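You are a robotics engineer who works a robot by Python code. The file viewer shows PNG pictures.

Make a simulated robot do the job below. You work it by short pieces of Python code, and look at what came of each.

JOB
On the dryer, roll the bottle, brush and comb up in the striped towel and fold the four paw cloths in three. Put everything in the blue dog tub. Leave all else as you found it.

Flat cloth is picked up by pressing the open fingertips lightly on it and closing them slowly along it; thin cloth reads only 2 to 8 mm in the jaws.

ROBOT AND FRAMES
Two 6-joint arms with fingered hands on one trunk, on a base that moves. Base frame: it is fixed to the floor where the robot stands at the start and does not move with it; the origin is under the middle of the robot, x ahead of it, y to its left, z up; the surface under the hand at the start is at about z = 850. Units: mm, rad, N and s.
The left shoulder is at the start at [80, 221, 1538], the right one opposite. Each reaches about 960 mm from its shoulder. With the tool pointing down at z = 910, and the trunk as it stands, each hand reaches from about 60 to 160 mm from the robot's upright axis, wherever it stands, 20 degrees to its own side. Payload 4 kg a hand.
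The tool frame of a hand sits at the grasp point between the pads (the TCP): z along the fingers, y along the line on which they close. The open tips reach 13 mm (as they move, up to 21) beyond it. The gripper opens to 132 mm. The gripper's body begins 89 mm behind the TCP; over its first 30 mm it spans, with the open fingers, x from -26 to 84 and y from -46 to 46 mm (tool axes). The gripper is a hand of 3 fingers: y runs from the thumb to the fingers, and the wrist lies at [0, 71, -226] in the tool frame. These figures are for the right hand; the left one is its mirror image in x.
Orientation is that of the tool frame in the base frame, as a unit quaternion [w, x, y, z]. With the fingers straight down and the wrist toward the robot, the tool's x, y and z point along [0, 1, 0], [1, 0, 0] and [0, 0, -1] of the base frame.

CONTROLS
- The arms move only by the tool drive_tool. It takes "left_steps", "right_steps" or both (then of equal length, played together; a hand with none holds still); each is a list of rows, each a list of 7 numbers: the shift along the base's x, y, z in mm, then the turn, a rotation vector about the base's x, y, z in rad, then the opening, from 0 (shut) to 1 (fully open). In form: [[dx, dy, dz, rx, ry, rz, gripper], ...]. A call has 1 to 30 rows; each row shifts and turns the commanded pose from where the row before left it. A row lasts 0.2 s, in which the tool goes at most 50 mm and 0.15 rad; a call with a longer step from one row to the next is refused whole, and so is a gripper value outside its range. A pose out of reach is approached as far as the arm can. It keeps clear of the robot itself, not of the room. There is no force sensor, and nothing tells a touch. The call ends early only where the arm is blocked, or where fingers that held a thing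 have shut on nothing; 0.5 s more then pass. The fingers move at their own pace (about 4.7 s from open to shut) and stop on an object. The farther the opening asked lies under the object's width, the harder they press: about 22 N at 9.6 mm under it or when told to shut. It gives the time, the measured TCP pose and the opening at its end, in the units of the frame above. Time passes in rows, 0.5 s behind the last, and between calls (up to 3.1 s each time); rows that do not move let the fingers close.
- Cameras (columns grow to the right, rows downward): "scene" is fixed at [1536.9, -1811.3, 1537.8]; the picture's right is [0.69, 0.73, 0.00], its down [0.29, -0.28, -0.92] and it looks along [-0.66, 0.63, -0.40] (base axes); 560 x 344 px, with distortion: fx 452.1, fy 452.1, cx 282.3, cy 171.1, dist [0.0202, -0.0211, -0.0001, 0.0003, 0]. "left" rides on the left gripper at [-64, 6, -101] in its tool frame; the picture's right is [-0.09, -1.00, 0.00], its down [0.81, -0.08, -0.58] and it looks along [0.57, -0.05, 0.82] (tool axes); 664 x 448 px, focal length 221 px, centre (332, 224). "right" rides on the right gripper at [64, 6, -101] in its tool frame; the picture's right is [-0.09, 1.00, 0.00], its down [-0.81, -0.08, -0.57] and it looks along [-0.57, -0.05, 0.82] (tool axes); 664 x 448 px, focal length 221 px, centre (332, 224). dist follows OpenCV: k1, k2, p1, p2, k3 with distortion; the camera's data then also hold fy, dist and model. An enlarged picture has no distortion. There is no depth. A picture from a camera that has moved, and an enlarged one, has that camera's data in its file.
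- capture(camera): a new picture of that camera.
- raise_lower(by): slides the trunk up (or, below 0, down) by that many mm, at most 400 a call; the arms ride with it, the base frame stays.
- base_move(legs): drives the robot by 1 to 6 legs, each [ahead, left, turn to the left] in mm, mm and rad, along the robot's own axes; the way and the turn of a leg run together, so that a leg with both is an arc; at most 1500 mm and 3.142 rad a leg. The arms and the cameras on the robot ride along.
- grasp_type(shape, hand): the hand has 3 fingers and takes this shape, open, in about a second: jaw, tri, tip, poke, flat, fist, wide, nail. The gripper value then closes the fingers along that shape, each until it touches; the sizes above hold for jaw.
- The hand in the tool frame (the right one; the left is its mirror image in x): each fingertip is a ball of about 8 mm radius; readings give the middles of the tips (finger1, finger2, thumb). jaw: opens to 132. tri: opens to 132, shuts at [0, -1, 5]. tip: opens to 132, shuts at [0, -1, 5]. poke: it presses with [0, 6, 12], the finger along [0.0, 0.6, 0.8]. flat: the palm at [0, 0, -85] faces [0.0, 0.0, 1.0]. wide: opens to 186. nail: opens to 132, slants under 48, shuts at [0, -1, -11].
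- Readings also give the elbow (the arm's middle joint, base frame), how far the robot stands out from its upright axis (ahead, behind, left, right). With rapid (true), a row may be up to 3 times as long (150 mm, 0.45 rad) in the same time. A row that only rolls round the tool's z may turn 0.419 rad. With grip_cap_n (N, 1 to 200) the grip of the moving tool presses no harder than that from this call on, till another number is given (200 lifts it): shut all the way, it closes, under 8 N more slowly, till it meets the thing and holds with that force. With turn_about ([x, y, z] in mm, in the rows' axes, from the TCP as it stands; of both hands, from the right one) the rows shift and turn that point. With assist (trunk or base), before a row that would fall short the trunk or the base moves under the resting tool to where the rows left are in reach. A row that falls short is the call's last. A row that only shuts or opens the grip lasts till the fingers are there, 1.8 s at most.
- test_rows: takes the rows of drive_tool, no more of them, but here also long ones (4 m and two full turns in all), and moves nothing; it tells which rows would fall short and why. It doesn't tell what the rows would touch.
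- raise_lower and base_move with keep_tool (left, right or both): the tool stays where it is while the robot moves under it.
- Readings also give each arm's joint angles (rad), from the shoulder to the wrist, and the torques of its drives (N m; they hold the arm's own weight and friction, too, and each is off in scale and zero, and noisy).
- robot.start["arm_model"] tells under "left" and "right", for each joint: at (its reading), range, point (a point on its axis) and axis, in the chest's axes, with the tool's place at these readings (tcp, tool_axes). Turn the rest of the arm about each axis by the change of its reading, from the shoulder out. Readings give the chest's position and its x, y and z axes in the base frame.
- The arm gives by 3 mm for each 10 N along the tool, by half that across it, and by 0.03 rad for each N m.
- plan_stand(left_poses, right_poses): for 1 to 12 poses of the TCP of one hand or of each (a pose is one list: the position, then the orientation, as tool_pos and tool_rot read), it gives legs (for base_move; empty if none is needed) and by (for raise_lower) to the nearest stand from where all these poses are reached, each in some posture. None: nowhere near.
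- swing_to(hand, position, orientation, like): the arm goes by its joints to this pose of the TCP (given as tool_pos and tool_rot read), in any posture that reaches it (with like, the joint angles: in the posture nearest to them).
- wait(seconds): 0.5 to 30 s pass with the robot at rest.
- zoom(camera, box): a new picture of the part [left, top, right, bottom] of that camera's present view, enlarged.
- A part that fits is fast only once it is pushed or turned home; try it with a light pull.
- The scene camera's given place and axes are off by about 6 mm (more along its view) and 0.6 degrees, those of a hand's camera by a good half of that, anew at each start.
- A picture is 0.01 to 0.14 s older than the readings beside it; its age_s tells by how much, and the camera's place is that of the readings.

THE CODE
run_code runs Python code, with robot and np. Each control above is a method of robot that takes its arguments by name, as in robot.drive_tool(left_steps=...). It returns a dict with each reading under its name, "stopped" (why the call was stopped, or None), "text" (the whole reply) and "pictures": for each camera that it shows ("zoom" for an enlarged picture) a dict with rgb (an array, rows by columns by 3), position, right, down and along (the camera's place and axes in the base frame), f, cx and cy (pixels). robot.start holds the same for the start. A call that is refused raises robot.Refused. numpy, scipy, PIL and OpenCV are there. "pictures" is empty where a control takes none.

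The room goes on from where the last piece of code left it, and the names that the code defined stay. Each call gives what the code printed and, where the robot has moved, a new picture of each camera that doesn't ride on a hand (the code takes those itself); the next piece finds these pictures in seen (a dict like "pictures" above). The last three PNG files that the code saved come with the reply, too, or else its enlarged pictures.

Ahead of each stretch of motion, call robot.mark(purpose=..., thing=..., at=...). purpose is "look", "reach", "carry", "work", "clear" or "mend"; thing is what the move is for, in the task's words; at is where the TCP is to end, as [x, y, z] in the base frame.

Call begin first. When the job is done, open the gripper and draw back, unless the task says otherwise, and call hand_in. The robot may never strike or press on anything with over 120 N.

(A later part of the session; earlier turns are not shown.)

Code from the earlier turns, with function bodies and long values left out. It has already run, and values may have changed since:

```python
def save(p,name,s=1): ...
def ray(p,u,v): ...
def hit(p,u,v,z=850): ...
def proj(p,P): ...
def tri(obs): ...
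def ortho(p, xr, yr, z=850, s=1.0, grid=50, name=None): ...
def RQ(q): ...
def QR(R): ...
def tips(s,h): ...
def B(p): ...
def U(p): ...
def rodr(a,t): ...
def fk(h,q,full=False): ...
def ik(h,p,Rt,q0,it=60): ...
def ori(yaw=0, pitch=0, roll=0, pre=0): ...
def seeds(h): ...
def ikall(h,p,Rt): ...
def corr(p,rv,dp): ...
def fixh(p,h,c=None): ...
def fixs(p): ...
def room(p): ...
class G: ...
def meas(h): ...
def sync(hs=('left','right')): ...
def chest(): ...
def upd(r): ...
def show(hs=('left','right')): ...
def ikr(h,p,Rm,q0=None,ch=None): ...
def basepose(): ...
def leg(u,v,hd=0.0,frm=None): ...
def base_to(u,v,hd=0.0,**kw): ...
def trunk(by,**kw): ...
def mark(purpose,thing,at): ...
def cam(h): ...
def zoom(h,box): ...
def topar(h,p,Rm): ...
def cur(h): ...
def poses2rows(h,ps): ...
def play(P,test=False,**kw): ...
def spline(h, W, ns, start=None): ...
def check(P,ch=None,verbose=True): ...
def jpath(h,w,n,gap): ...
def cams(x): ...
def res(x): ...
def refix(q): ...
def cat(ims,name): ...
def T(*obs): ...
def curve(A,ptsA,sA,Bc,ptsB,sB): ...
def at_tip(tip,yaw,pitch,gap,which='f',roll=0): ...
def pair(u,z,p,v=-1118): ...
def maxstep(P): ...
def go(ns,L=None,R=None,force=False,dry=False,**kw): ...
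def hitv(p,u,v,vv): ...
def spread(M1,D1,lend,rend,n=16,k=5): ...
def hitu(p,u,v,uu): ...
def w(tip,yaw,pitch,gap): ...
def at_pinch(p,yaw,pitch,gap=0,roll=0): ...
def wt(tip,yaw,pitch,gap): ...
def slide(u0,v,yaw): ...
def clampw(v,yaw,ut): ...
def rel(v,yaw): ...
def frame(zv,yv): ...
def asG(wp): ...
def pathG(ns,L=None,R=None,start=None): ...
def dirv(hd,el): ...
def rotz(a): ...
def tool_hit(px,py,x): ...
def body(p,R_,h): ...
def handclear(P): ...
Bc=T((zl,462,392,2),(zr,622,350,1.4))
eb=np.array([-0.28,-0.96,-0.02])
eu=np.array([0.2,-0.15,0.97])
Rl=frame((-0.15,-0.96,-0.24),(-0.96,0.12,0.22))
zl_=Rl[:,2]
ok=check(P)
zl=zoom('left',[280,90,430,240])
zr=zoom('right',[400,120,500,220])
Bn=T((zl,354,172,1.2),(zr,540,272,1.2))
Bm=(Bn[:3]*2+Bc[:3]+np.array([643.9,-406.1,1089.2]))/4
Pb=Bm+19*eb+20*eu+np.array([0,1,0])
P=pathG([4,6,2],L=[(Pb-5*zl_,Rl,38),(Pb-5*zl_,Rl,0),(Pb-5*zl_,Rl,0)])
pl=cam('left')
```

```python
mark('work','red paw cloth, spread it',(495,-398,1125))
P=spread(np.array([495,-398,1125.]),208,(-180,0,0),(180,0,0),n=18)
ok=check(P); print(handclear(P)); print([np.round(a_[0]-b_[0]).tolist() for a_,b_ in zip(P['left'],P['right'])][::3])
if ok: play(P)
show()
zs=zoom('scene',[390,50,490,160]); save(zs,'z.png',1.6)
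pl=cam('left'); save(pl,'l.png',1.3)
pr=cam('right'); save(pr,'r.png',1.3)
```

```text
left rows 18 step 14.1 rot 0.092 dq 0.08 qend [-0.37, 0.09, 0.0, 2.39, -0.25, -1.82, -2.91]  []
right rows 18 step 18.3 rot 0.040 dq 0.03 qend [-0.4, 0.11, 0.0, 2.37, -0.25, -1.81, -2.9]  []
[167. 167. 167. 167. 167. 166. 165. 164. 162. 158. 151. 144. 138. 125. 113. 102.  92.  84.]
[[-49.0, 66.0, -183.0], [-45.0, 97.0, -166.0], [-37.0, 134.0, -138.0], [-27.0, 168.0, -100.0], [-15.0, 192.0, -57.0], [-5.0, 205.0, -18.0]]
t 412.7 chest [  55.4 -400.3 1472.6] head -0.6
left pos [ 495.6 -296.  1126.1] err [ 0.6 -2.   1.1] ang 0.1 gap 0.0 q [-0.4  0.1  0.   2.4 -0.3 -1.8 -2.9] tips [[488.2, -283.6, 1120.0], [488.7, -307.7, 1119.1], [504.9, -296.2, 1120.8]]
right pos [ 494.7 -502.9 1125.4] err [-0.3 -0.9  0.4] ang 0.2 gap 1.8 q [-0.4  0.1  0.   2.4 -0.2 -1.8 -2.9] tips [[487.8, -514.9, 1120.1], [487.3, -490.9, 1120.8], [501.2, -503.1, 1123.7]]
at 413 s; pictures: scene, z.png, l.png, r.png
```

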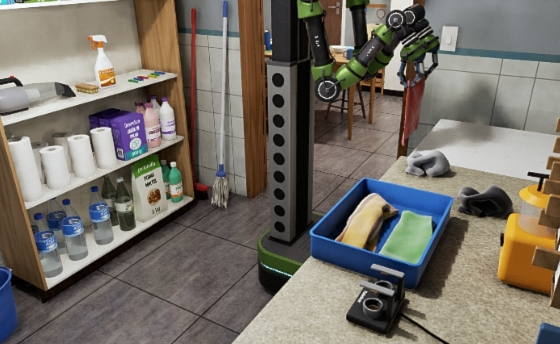

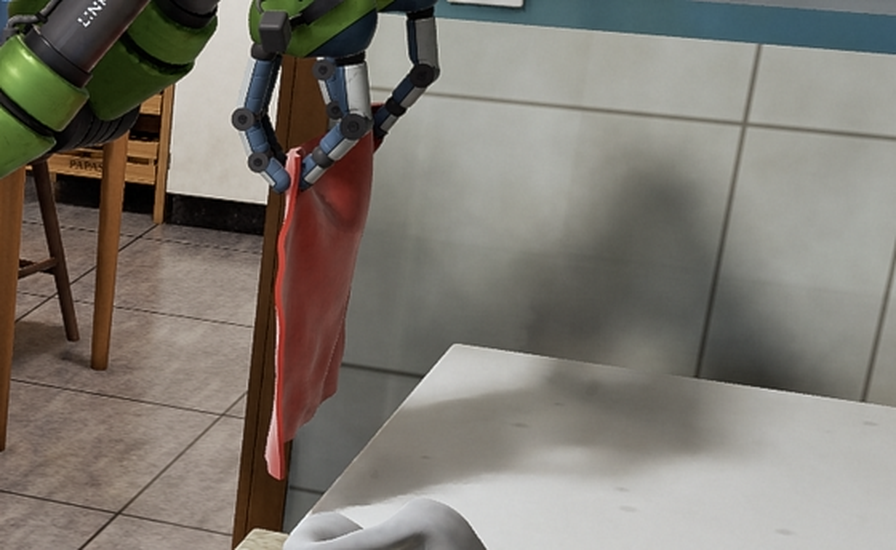

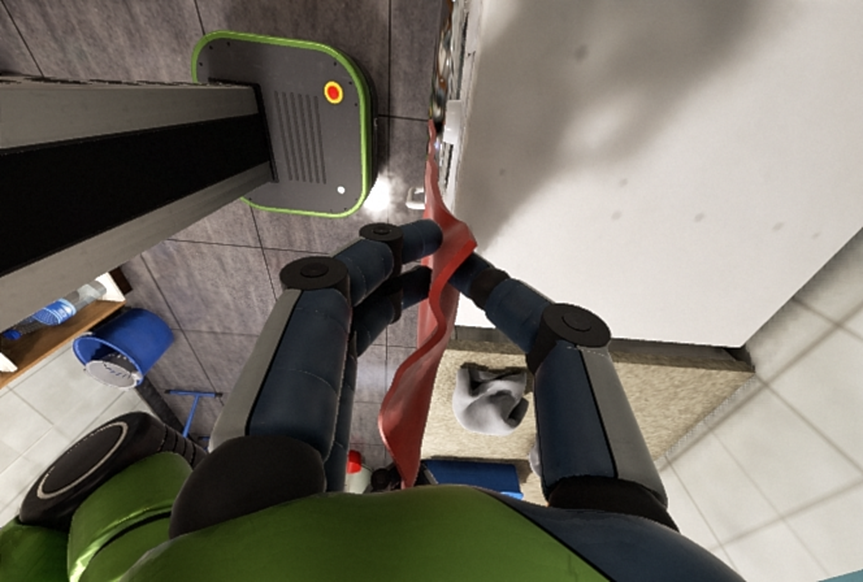

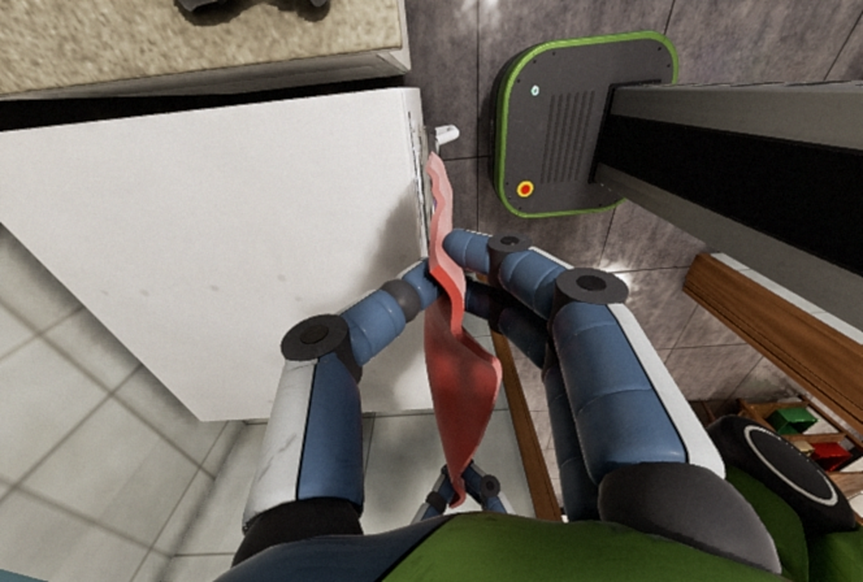

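```python
print('BR',np.round(T((pr,434,153,1.3),(zs,277,478,1.6)),1))
print('BL',np.round(T((pl,431,120,1.3),(zs,335,394,1.6)),1))
print('TR',np.round(T((pr,457,300,1.3),(zs,293,152,1.6)),1))
print('TL',np.round(T((pl,474,243,1.3),(zs,384,104,1.6)),1))
print('wave',np.round(T((pl,381,425,1.3),(pr,500,372,1.3)),1))
```

```text
BR [ 502.  -508.8  884.9    5.7]
BL [ 485.8 -259.9  876.2    1. ]
TR [ 491.3 -501.8 1141.     0. ]
TL [ 503.5 -277.4 1135.8    1. ]
wave [ 467.6 -430.9 1120.     0.2]
at 413 s; pictures: none, as the robot has not moved
```

```python
mark('work','red paw cloth, lay it on the dryer',(755,-395,908))
vl,vr=-284,-502
def two(pth,dl=0,dr=0,gap=0):
    Lw=[[u+dl*k,vl,z_,-180,p,0,gap] for u,z_,p,k in pth]
    Rw=[[u+dr*k,vr,z_,180,p,0,gap] for u,z_,p,k in pth]
    return Lw,Rw
Lw,Rw=two([(497,1082,0,0),(590,1052,-5,0.4),(668,995,-12,0.8),(720,945,-17,1),(755,908,-20,1)],dl=3,dr=-4)
Rw[0][2]-=6; Rw[1][2]-=5; Rw[2][2]-=3
_=go([3,4,4,3,3],L=Lw,R=Rw)
show()
zs=zoom('scene',[400,110,490,175]); save(zs,'z.png',1.6)
pl=cam('left'); save(pl,'l.png',1.5)
pr=cam('right'); save(pr,'r.png',1.5)
```

```text
t 417.7 chest [  58.3 -400.4 1472.6] head -0.6
left pos [ 761.6 -287.   907.5] err [ 3.6 -3.  -0.5] ang 0.2 gap 0.0 q [-0.2  1.   0.   0.3 -0.1 -0.9 -2.9] tips [[752.6, -274.6, 904.3], [752.7, -298.7, 903.3], [768.5, -287.3, 899.3]]
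right pos [ 752.9 -502.6  906.6] err [ 1.9 -0.6 -1.4] ang 0.2 gap 1.8 q [-0.2  0.9  0.   0.4 -0.1 -0.9 -2.9] tips [[744.7, -514.7, 904.0], [744.4, -490.7, 904.8], [758.5, -502.8, 902.8]]
at 418 s; pictures: scene, z.png, l.png, r.png
```

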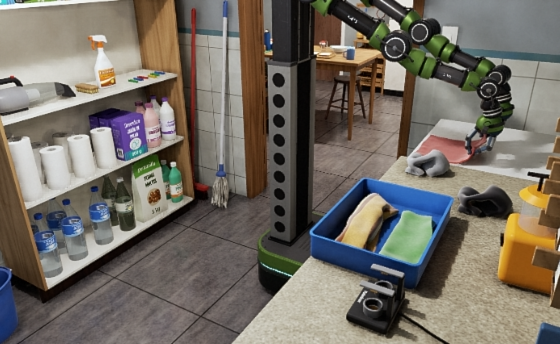

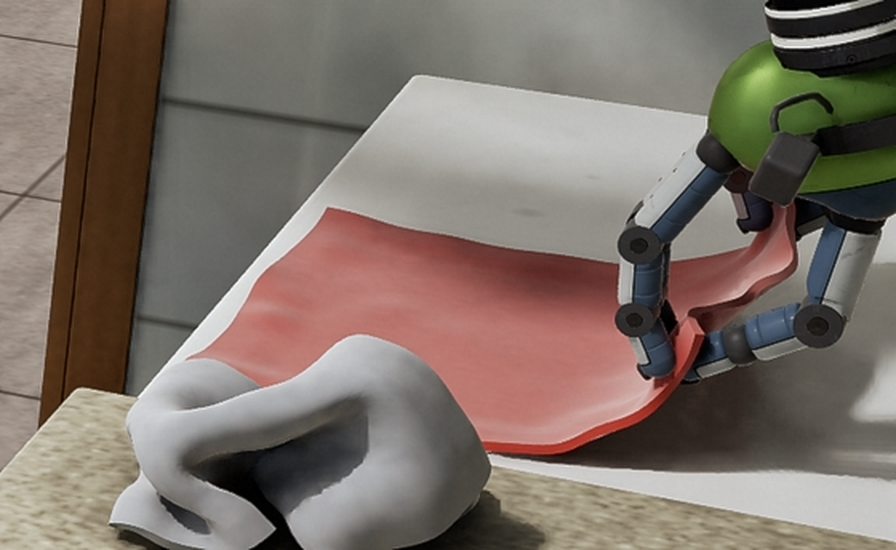

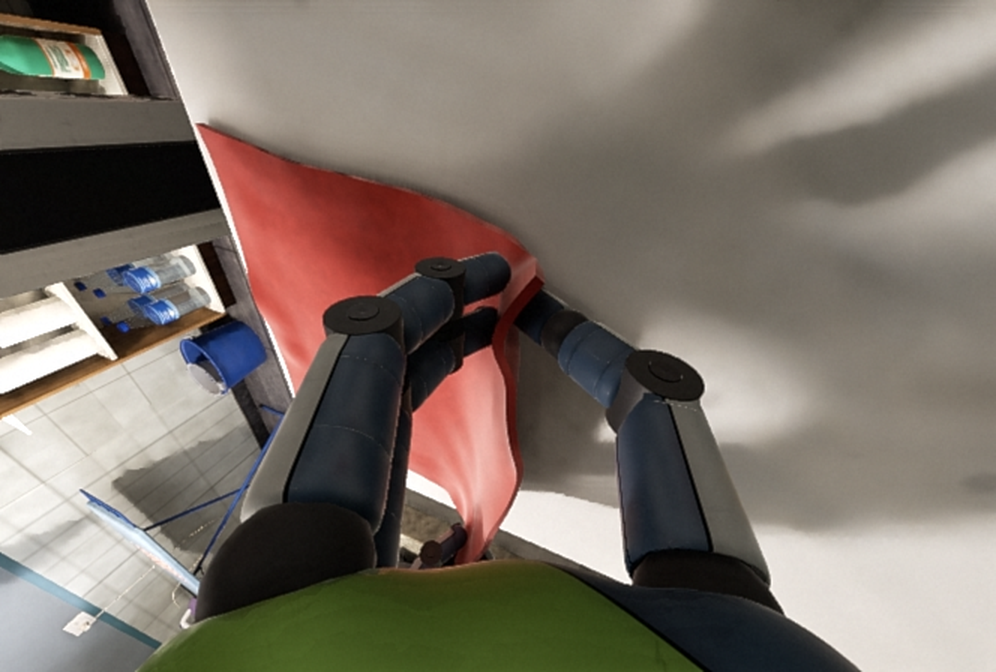

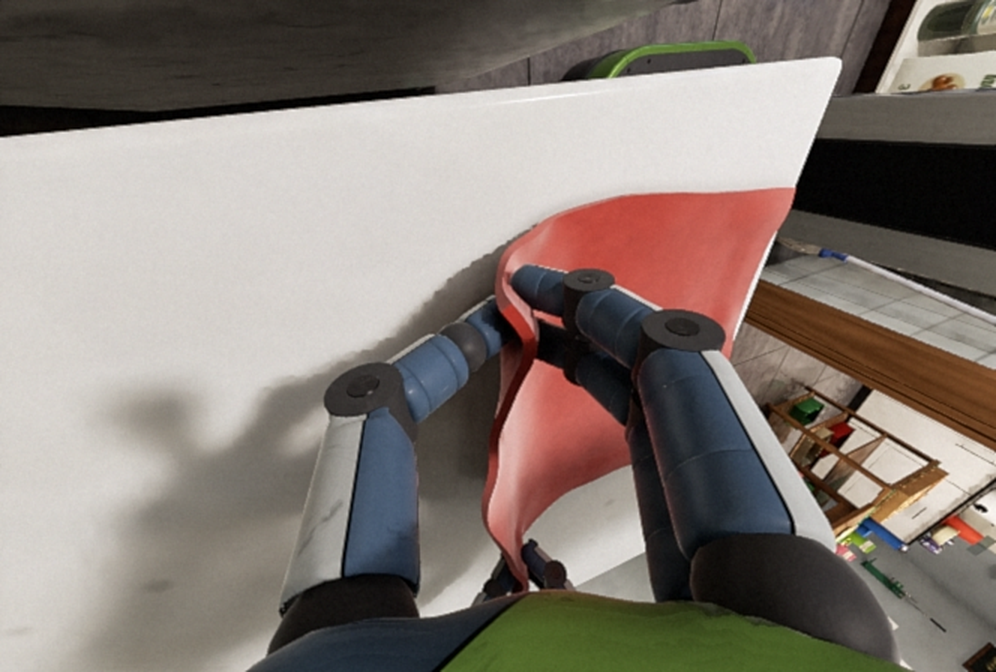

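```python
for nm,p,s_,pts in [('L',pl,1.5,[(197,124),(222,190),(248,265),(290,390),(330,172),(440,200)]),('R',pr,1.5,[(795,188),(778,232),(752,295),(735,345),(700,193),(620,196)]),('S',zs,1.6,[(329,208),(290,245),(255,290),(225,335),(190,357),(500,250),(550,453)])]:
    for x,y in pts: print(nm,(x,y),np.round(hit(p,x/s_,y/s_,854),0))
```

```text
L (197, 124) [ 543. -250.  854.]
L (222, 190) [ 544. -287.  854.]
L (248, 265) [ 542. -339.  854.]
L (290, 390) [ 537. -471.  854.]
L (330, 172) [ 636. -263.  854.]
L (440, 200) [ 703. -266.  854.]
R (795, 188) [ 536. -506.  854.]
R (778, 232) [ 536. -478.  854.]
R (752, 295) [ 537. -429.  854.]
R (735, 345) [ 534. -380.  854.]
R (700, 193) [ 616. -516.  854.]
R (620, 196) [ 670. -523.  854.]
S (329, 208) [ 544. -242.  854.]
S (290, 245) [ 540. -306.  854.]
S (255, 290) [ 542. -378.  854.]
S (225, 335) [ 545. -444.  854.]
S (190, 357) [ 538. -480.  854.]
S (500, 250) [ 634. -263.  854.]
S (550, 453) [ 708. -515.  854.]
at 418 s; pictures: none, as the robot has not moved
```

```python
mark('work','fold red paw cloth, first fold',(646,-391,880))
vl,vr=-281,-501
Lw,Rw=two([(742,928,-8,1),(710,934,10,0.5),(672,916,27,0),(645,880,36,0)],dl=2,dr=-2)
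def relF(v,yaw): return [wt((657,v,882),yaw,14,22), wt((656,v,882),yaw,-2,42), wt((645,v,890),yaw,-4,50)]
_=go([3,3,3,3,4,3,2],L=Lw+relF(vl,-180),R=Rw+relF(vr,180))
show()
zs=zoom('scene',[400,110,490,175]); save(zs,'z.png',1.6)
pl=cam('left'); save(pl,'l.png',1.5)
pr=cam('right'); save(pr,'r.png',1.5)
```

```text
t 422.4 chest [  55.8 -400.3 1472.6] head -0.6
left pos [ 612.1 -283.3  896.5] err [ 0.2 -2.3  0.2] ang 0.3 gap 49.7 q [-0.2  0.1  0.   1.6 -0.2 -1.1 -2.9] tips [[579.0, -271.7, 894.3], [579.4, -295.1, 894.4], [645.6, -283.2, 889.7]]
right pos [ 611.7 -501.9  896.3] err [-0.1 -0.9 -0. ] ang 0.3 gap 48.8 q [-0.3  0.2  0.   1.6 -0.2 -1.1 -2.8] tips [[578.5, -514.2, 892.3], [578.5, -489.8, 892.9], [644.9, -501.4, 889.1]]
at 422 s; pictures: scene, z.png, l.png, r.png
```

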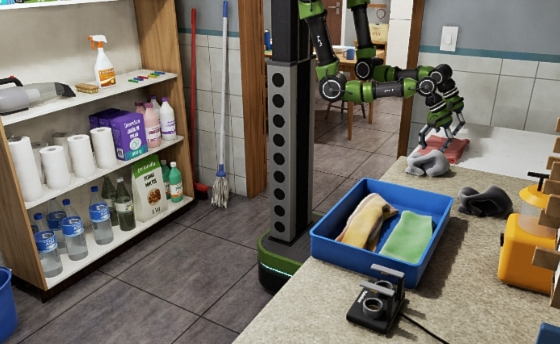

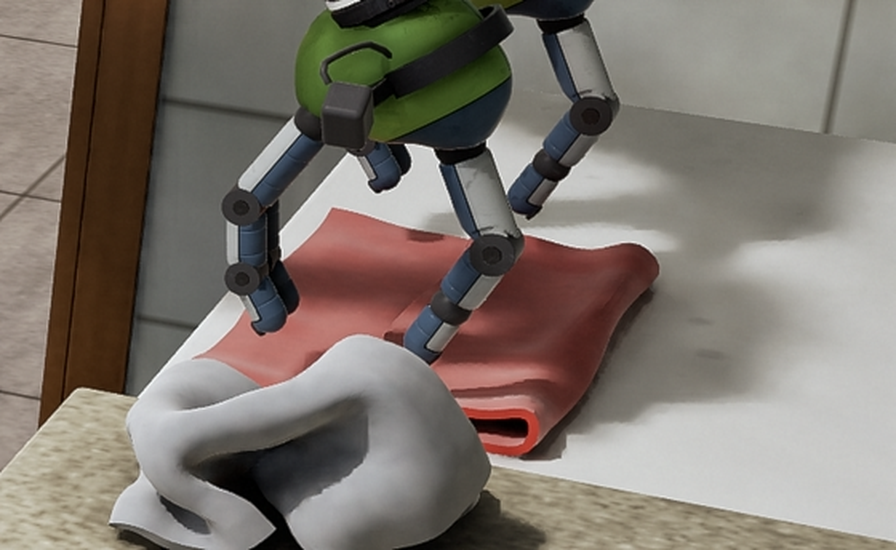

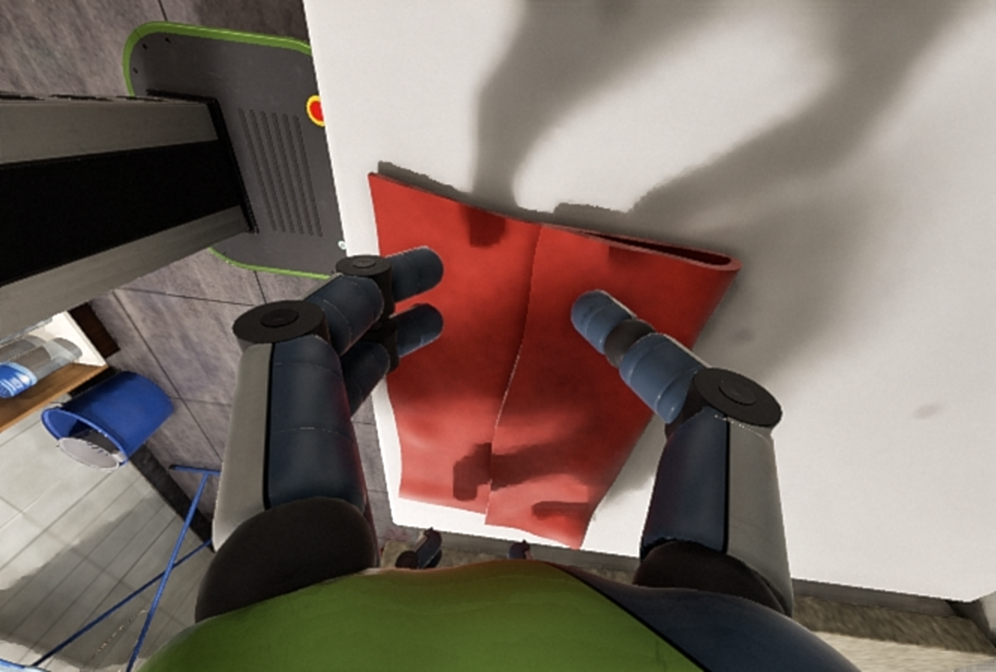

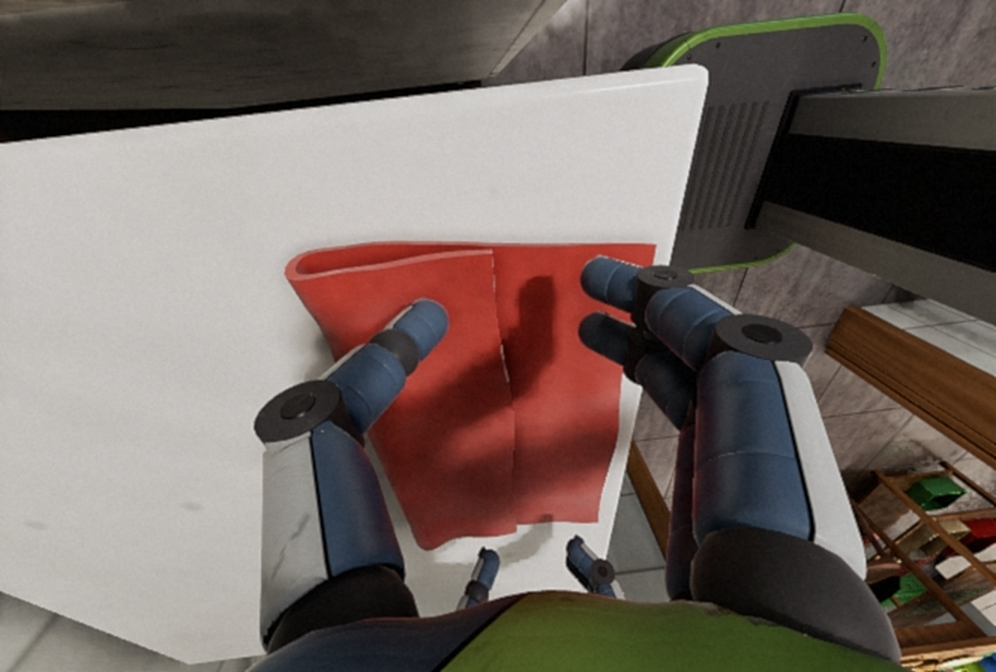

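```python
for nm,p,s_,pts in [('L',pl,1.5,[(369,174,854),(542,224,859),(740,265,860),(515,365,859),(393,420,854),(486,523,859)]),('R',pr,1.5,[(656,245,854),(493,251,859),(285,271,860),(512,410,859),(618,440,854),(598,521,854)])]:
    for x,y,zz in pts: print(nm,(x,y),np.round(hit(p,x/s_,y/s_,zz),0))
```

```text
L (369, 174) [ 546. -250.  854.]
L (542, 224) [ 621. -260.  859.]
L (740, 265) [ 708. -267.  860.]
L (515, 365) [ 619. -339.  859.]
L (393, 420) [ 543. -406.  854.]
L (486, 523) [ 617. -522.  859.]
R (656, 245) [ 539. -506.  854.]
R (493, 251) [ 616. -514.  859.]
R (285, 271) [ 706. -517.  860.]
R (512, 410) [ 615. -412.  859.]
R (618, 440) [ 541. -362.  854.]
R (598, 521) [ 547. -246.  854.]
at 422 s; pictures: none, as the robot has not moved
```

```python
mark('work','red paw cloth, even the fold and slide it to the edge',(600,-391,868))
def ev(v,yaw,d): return [w((597,v,868),yaw,4,52), w((597,v,860.7),yaw,4,52), w((597-d,v,860.7),yaw,3.5,68), w((597-d-6,v,880),yaw,3,66)]
_=go([2,2,6,2],L=ev(vl-2,-180,38),R=ev(vr+10,180,31))
show()
zs=zoom('scene',[400,110,490,175]); save(zs,'z.png',1.6)
pl=cam('left'); save(pl,'l.png',1.5)
pr=cam('right'); save(pr,'r.png',1.5)
```

```text
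t 425.5 chest [  55.7 -400.3 1472.6] head -0.6
left pos [ 594.  -285.4  887.5] err [ 0.3 -2.4  0.4] ang 0.2 gap 64.9 q [-0.3  0.   0.   1.7 -0.2 -1.  -2.8] tips [[553.6, -273.6, 879.6], [554.7, -296.7, 880.4], [636.3, -284.9, 885.5]]
right pos [ 600.9 -492.1  887.1] err [ 0.2 -1.1 -0. ] ang 0.5 gap 64.7 q [-0.3  0.1  0.   1.6 -0.3 -1.  -2.7] tips [[561.1, -503.9, 879.7], [560.1, -479.7, 879.8], [643.3, -492.1, 885.6]]
at 425 s; pictures: scene, z.png, l.png, r.png
```

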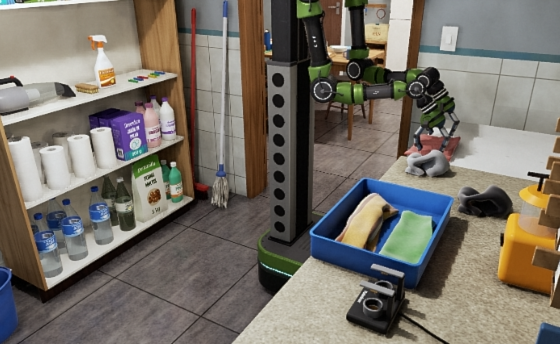

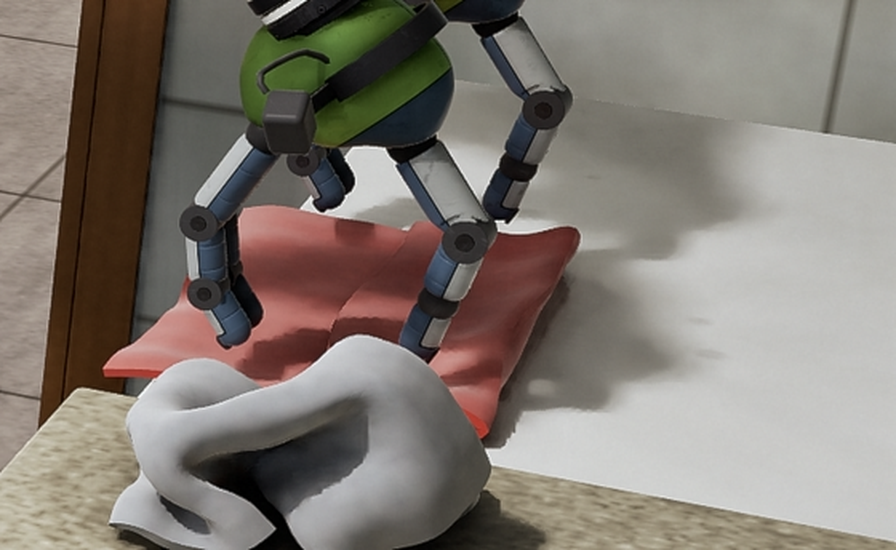

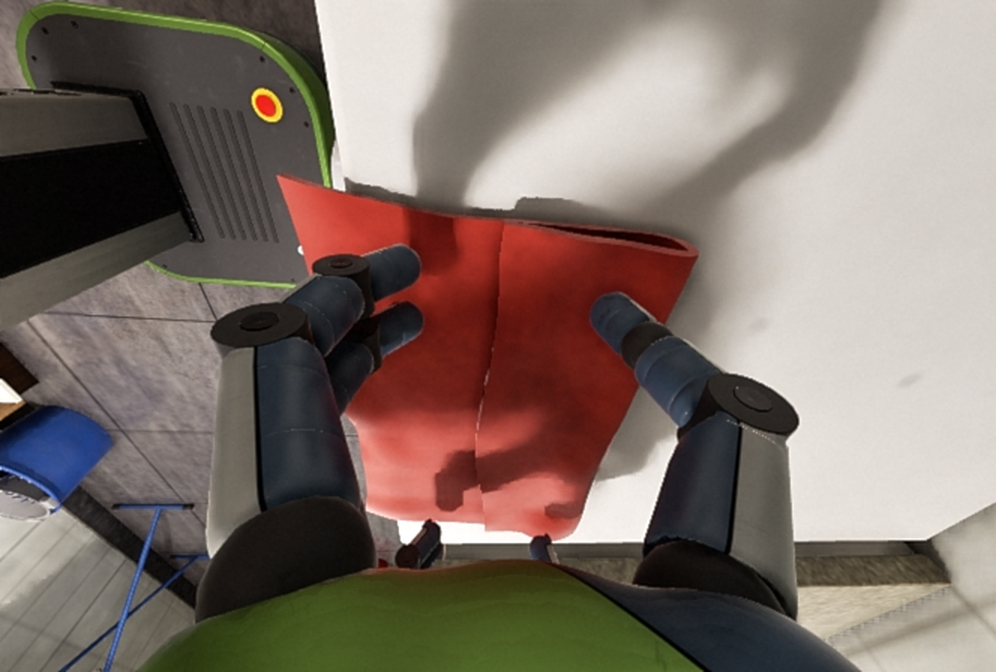

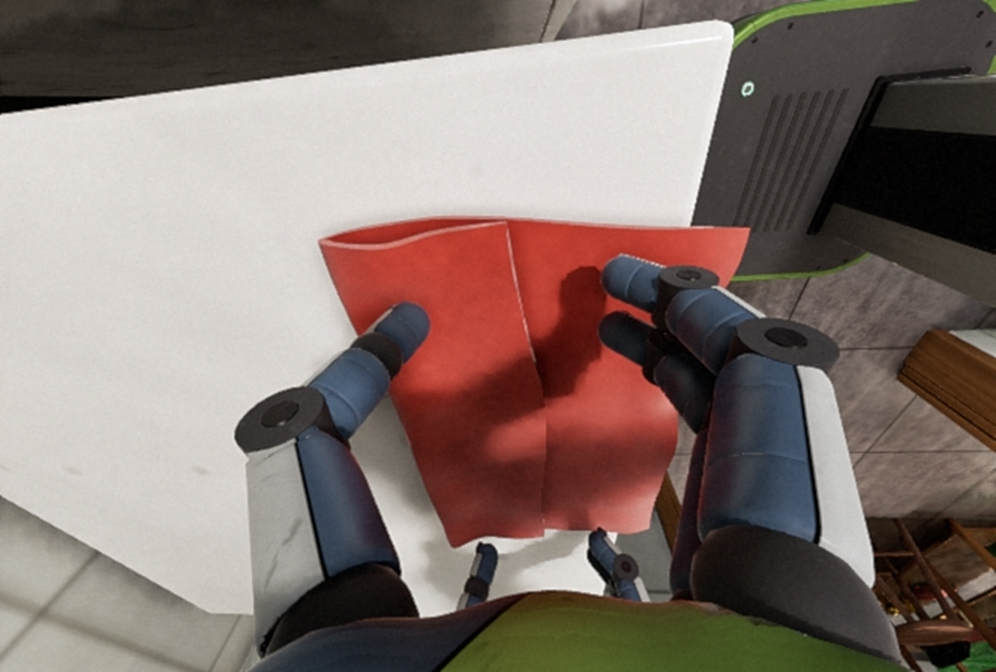

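```python
for nm,p,s_,pts in [('L',pl,1.5,[(277,176,852),(503,222,859),(698,254,859),(487,375,859),(356,430,850)]),('R',pr,1.5,[(749,228,852),(507,222,859),(319,242,859),(542,390,859),(676,440,850),(648,533,850)])]:
    for x,y,zz in pts: print(nm,(x,y),np.round(hit(p,x/s_,y/s_,zz),0))
print(np.round(T((pr,749,228,1.5),(zs,104,372,1.6)),1), np.round(T((pl,277,176,1.5),(pr,648,533,1.5)),1))
```

```text
L (277, 176) [ 504. -253.  852.]
L (503, 222) [ 590. -261.  859.]
L (698, 254) [ 676. -267.  859.]
L (487, 375) [ 590. -342.  859.]
L (356, 430) [ 510. -402.  850.]
R (749, 228) [ 506. -507.  852.]
R (507, 222) [ 602. -519.  859.]
R (319, 242) [ 682. -517.  859.]
R (542, 390) [ 591. -427.  859.]
R (676, 440) [ 506. -370.  850.]
R (648, 533) [ 504. -244.  850.]
[ 504.8 -505.6  849.1    0.3] [ 505.7 -252.   853.9    0.5]
at 425 s; pictures: none, as the robot has not moved
```

```python
mark('reach','red paw cloth, near edge',(523,-380,864))
vl,vr=-275,-480
def clamp1(v,yaw): return [wt((565,v,884),yaw,6,60), wt((539,v,874),yaw,20,52), wt((535,v,861),yaw,35,40), wt((535,v,861),yaw,43,18), wt((534,v,863),yaw,41,8), at_pinch((526,v,860),yaw,37,0)]
_=go([3,2,2,3,2,4],L=clamp1(vl,-180),R=clamp1(vr,180),grip_cap_n=12)
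show()
zs=zoom('scene',[400,110,490,175]); save(zs,'z.png',1.6)
pl=cam('left'); save(pl,'l.png',1.5)
pr=cam('right'); save(pr,'r.png',1.5)
```

```text
t 430.0 chest [  53.9 -400.2 1472.7] head -0.6
left pos [ 523.3 -276.5  864.8] err [ 0.3 -1.5  0.8] ang 0.3 gap 7.9 q [-0.4 -0.4  0.   1.8 -1.5 -0.4 -1.6] tips [[518.7, -264.9, 856.6], [520.4, -288.5, 857.9], [531.7, -276.7, 868.1]]
right pos [ 523.  -480.8  864.5] err [ 0.  -0.8  0.5] ang 0.3 gap 5.9 q [-0.6 -0.3  0.   1.7 -1.5 -0.6 -1.6] tips [[519.8, -493.3, 856.7], [518.4, -469.0, 856.5], [530.1, -481.0, 867.5]]
at 430 s; pictures: scene, z.png, l.png, r.png
```

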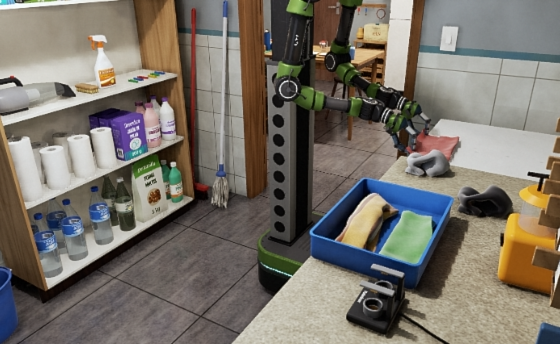

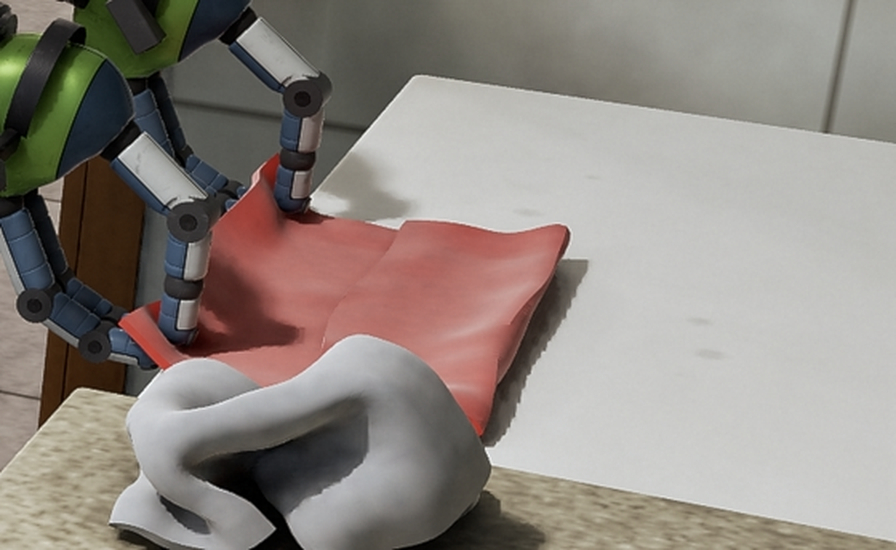

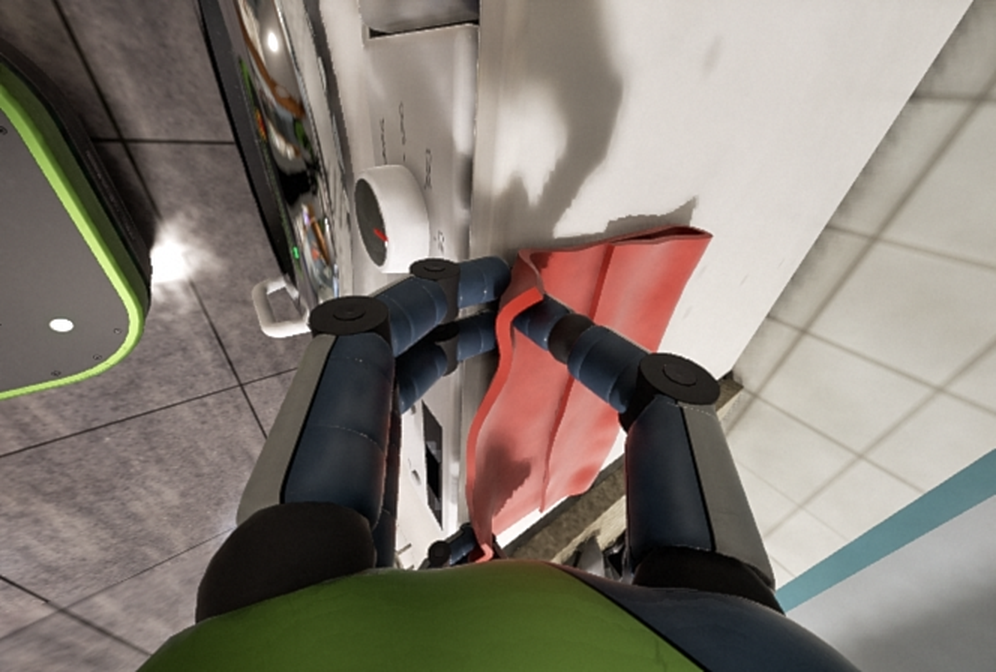

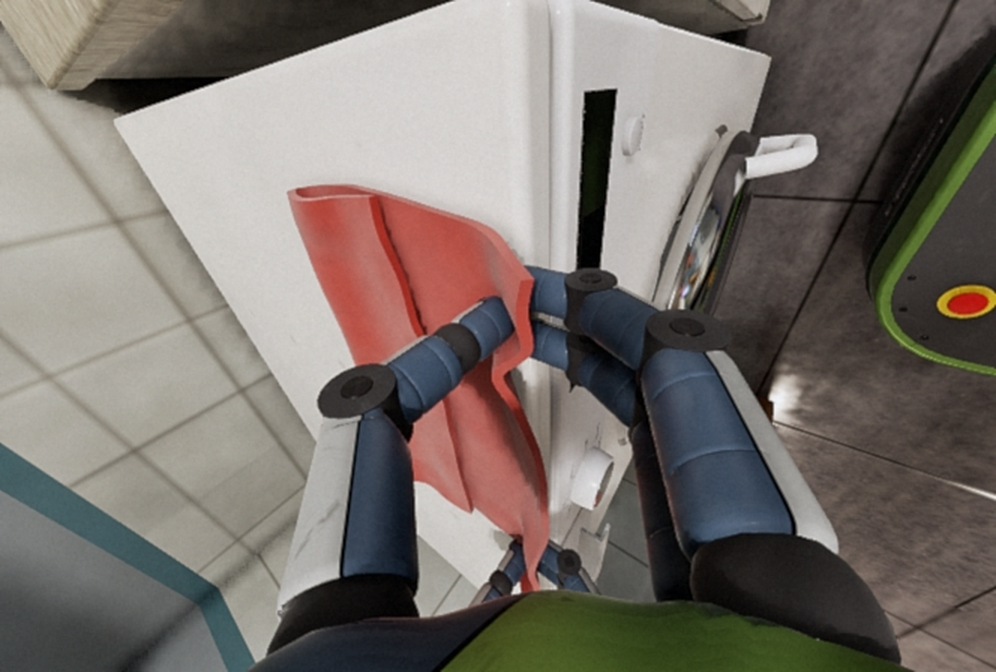

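```python
for nm,p,s_,pts in [('L',pl,1.5,[(613,242,859),(711,235,859)]),('R',pr,1.5,[(372,197,859),(288,193,859),(420,335,859)])]:
    for x,y,zz in pts: print(nm,(x,y),np.round(hit(p,x/s_,y/s_,zz),0))
print('far fold L',np.round(T((pl,711,235,1.5),(zs,569,230,1.6)),1),'edge L',np.round(T((pl,613,242,1.5),(zs,404,221,1.6)),1))
print('corner R',np.round(T((pr,524,280,1.5),(zs,121,322,1.6)),1),'corner L',np.round(T((pl,539,293,1.5),(zs,276,157,1.6)),1))
```

```text
L (613, 242) [ 585. -260.  859.]
L (711, 235) [ 693. -270.  859.]
R (372, 197) [ 600. -517.  859.]
R (288, 193) [ 684. -515.  859.]
R (420, 335) [ 593. -446.  859.]
far fold L [ 664.7 -262.9  869.6    0.6] edge L [ 585.1 -259.6  859.6    0.3]
corner R [ 510.4 -504.   875.1    0.6] corner L [ 517.5 -258.3  882.5    0. ]
at 430 s; pictures: none, as the robot has not moved
```

```python
mark('work','fold red paw cloth, second fold',(648,-388,888))
def fold2(v,yaw,ue,dv):
    k=(ue-526)/114.
    pth=[(12,892,24,0.1),(34,911,6,0.3),(64,916,-10,0.6),(94,905,-24,0.9),(114,884,-33,1)]
    W=[at_pinch((526+du*k,v+dv*f,850+(z_-850)*(k if z_>890 else 1)),yaw,p) for du,z_,p,f in pth]
    v2=v+dv
    W+=[w((ue-7,v2,886),yaw,-14,22), w((ue-5,v2,884),yaw,2,42), w((ue+2,v2,894),yaw,4,54)]
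    return W
_=go([3,2,2,2,3,4,3,2],L=fold2(vl,-180,641,-8),R=fold2(vr,180,650,-10))
show()
zs=zoom('scene',[400,110,490,175]); save(zs,'z.png',1.6)
pl=cam('left'); save(pl,'l.png',1.5)
pr=cam('right'); save(pr,'r.png',1.5)
```

```text
t 436.5 chest [  56.6 -400.2 1472.6] head -0.6
left pos [ 678.6 -284.4  901.3] err [ 1.  -1.4 -0.1] ang 0.3 gap 51.7 q [-0.2  0.2  0.   1.5 -0.2 -1.  -2.9] tips [[644.7, -271.8, 893.1], [645.1, -296.1, 894.4], [715.1, -284.2, 899.9]]
right pos [ 686.7 -490.9  901.7] err [ 0.2 -0.9  0.3] ang 0.4 gap 53.7 q [-0.3  0.3  0.   1.4 -0.2 -0.9 -2.8] tips [[652.3, -503.0, 893.4], [654.0, -479.3, 893.8], [723.4, -491.2, 901.1]]
at 437 s; pictures: scene, z.png, l.png, r.png
```

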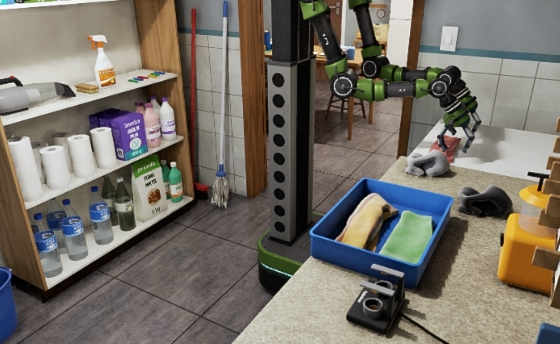

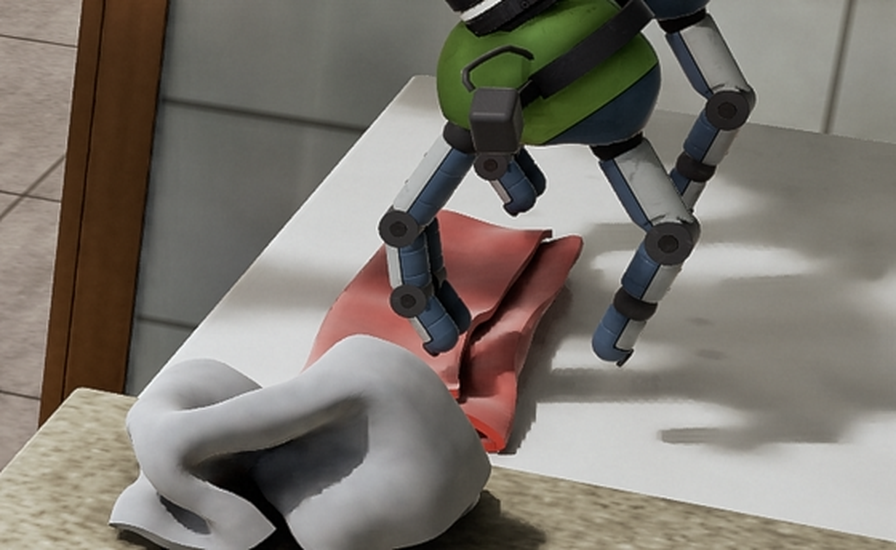

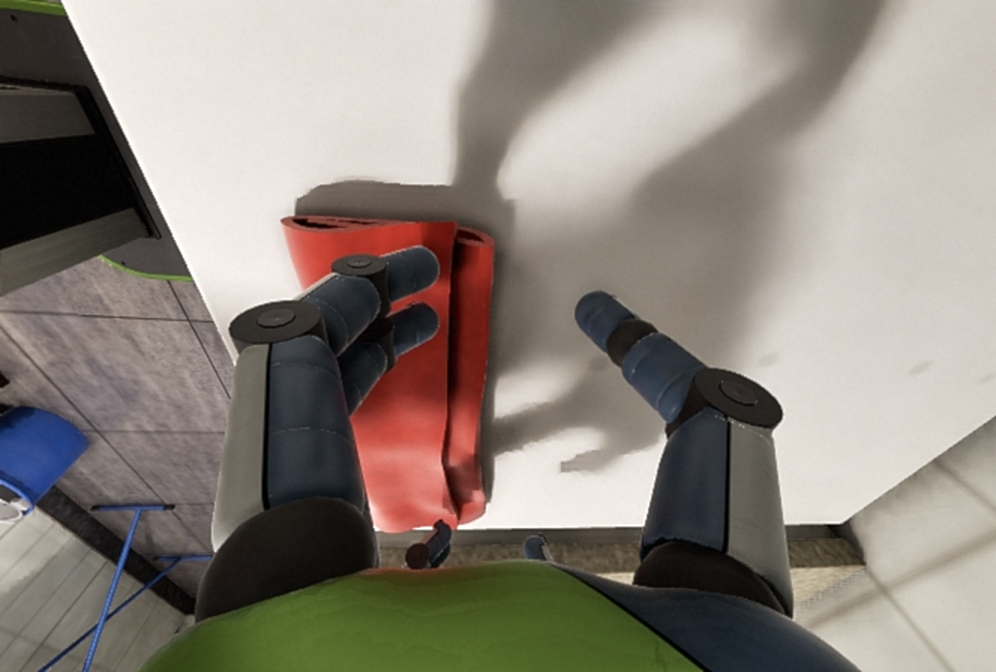

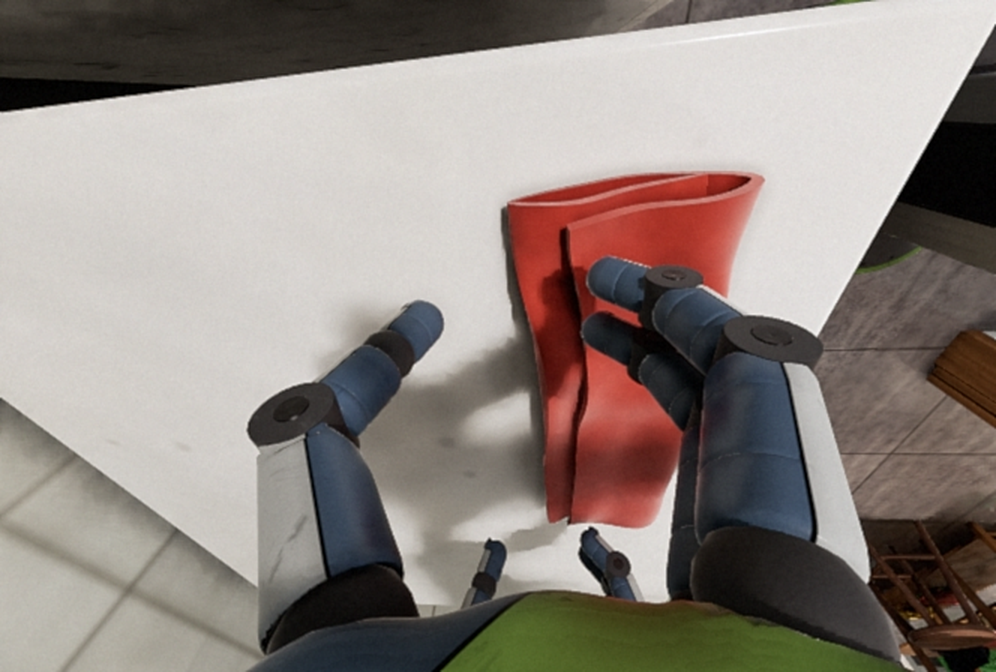

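```python
for nm,p,s_,pts in [('L',pl,1.5,[(280,220,861),(457,222,868),(494,240,858),(447,380,868),(486,400,858)]),('R',pr,1.5,[(764,178,860),(708,176,860),(567,227,868),(507,205,858),(586,380,868),(541,380,858)])]:
    for x,y,zz in pts: print(nm,(x,y),np.round(hit(p,x/s_,y/s_,zz),0))
print(np.round(T((pl,457,222,1.5),(zs,550,231,1.6)),1),np.round(T((pr,567,227,1.5),(zs,458,393,1.6)),1))
```

```text
L (280, 220) [ 584. -269.  861.]
L (457, 222) [ 657. -262.  868.]
L (494, 240) [ 673. -272.  858.]
L (447, 380) [ 653. -350.  868.]
L (486, 400) [ 677. -376.  858.]
R (764, 178) [ 590. -523.  860.]
R (708, 176) [ 611. -525.  860.]
R (567, 227) [ 665. -512.  868.]
R (507, 205) [ 689. -520.  858.]
R (586, 380) [ 653. -427.  868.]
R (541, 380) [ 677. -419.  858.]
[ 656.4 -262.4  867.9    0.3] [ 665.4 -514.2  873.8    0.3]
at 437 s; pictures: none, as the robot has not moved
```

```python
mark('work','slide folded red paw cloth to the edge',(508,-394,854))
vl,vr=-304,-482
def slide(u0,v,yaw,ue=538):
    return [wt((u0+40,v,900),yaw,1,56), wt((u0+3,v,884),yaw,-2,56), wt((u0,v,869),yaw,-2,56), wt((586,v,869),yaw,0,56), wt((558,v,869),yaw,16,56), wt((ue,v,869),yaw,32,52)]
_=go([2,2,2,3,3,3],L=slide(625,vl,-180),R=slide(637,vr,180))
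show()
pl=cam('left'); pr=cam('right')
save(pl,'l.png',1.5); save(pr,'r.png',1.5)
zs=zoom('scene',[390,120,470,175]); save(zs,'z.png',1.6)
```

```text
t 440.7 chest [  53.7 -400.3 1472.6] head -0.6
left pos [ 507.2 -305.4  854.9] err [ 0.5 -1.4  0.8] ang 0.1 gap 52.4 q [-0.6 -0.4  0.   1.8 -1.3 -0.6 -1.7] tips [[480.7, -293.1, 832.3], [480.9, -317.1, 833.0], [538.2, -305.4, 870.2]]
right pos [ 506.9 -483.   855. ] err [ 0.3 -1.   0.9] ang 0.3 gap 52.1 q [-0.6 -0.3  0.   1.7 -1.3 -0.6 -1.7] tips [[481.5, -495.3, 832.4], [481.7, -471.4, 832.7], [538.5, -482.9, 870.2]]
at 441 s; pictures: scene, l.png, r.png, z.png
```

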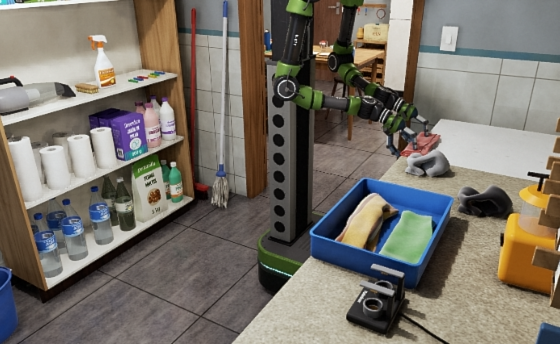

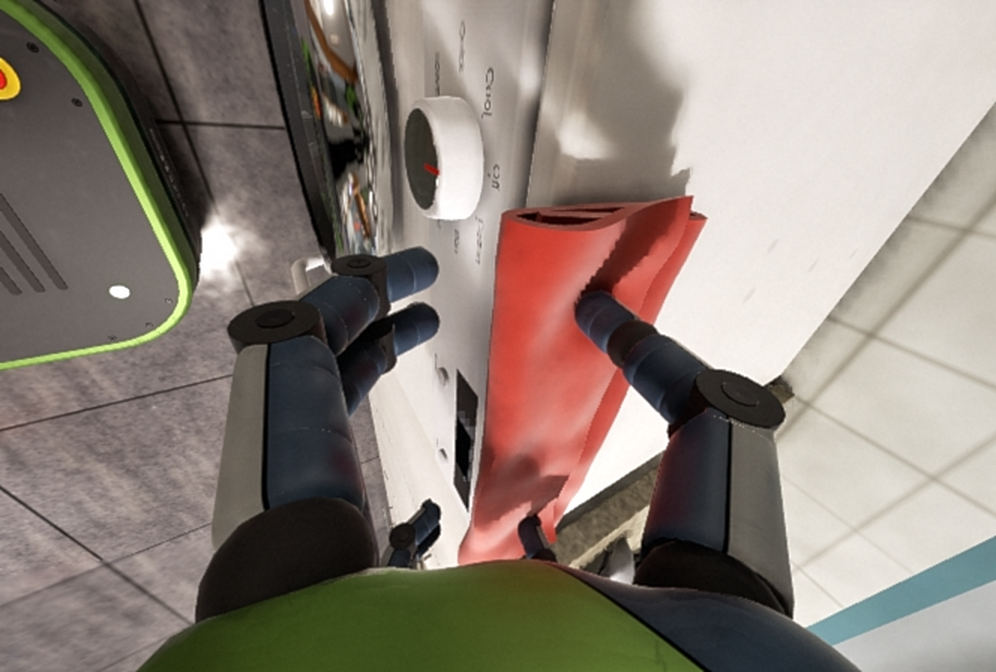

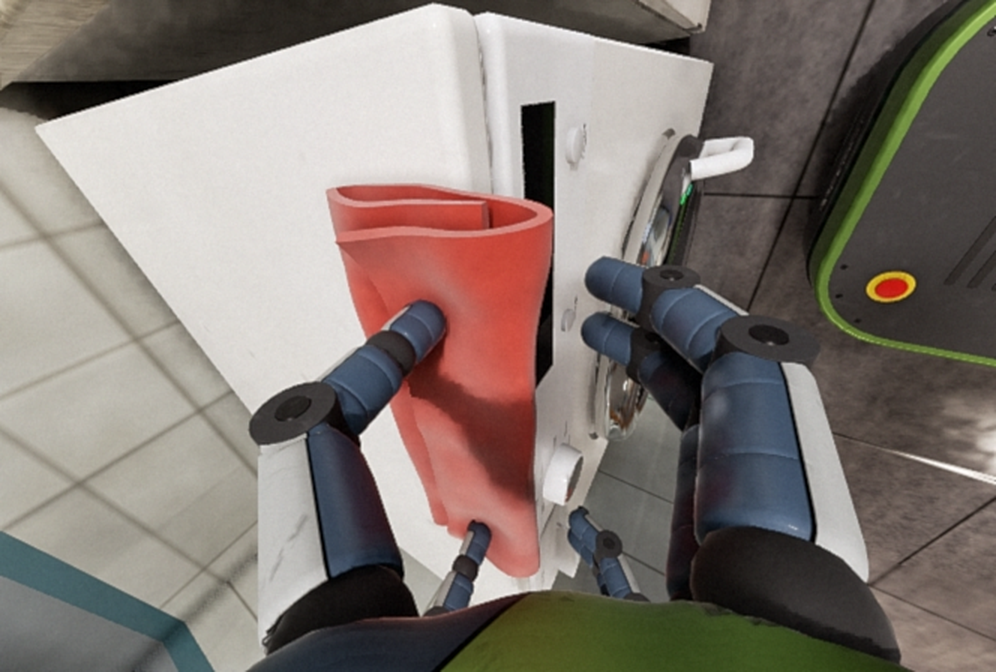

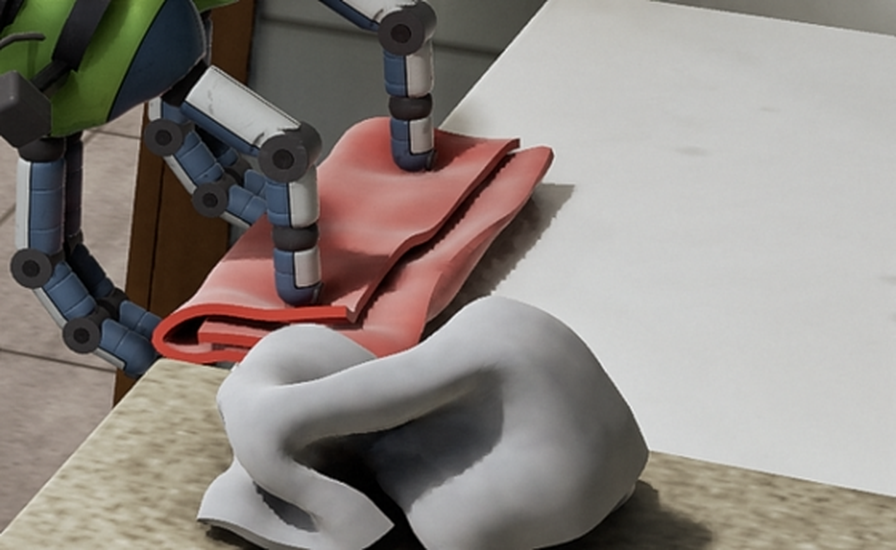

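```python
mark('reach','folded red paw cloth, near fold',(523,-393,866))
_=go([3,3,3,4],L=clampw(vl,-180,536),R=clampw(vr,180,536),grip_cap_n=10)
show()
gl,gr=meas('left'),meas('right'); print(gl,gr)
pl=cam('left'); pr=cam('right')
save(pl,'l.png',1.2); save(pr,'r.png',1.2)
```

```text
t 444.0 chest [  53.5 -400.3 1472.6] head -0.6
left pos [ 522.6 -305.5  864.4] err [ 0.3 -1.5  0.1] ang 0.3 gap 10.1 q [-0.6 -0.4  0.   1.6 -1.9 -0.7 -1.1] tips [[519.2, -293.8, 853.8], [517.9, -317.5, 853.0], [533.3, -306.1, 870.6]]
right pos [ 522.9 -483.   864.7] err [ 0.7 -1.   0.4] ang 0.2 gap 11.7 q [-0.7 -0.3  0.   1.6 -1.9 -0.7 -1.1] tips [[516.3, -494.6, 851.5], [518.9, -470.3, 852.5], [532.9, -483.2, 871.9]]
(array([ 522.6, -305.5,  864.4]), array([[-0. , -0.7,  0.7],
       [-1. ,  0. ,  0. ],
       [-0. , -0.7, -0.7]])) (array([ 522.9, -483. ,  864.7]), array([[ 0. , -0.7,  0.7],
       [-1. , -0. ,  0. ],
       [-0. , -0.7, -0.7]]))
at 444 s; pictures: scene, l.png, r.png
```

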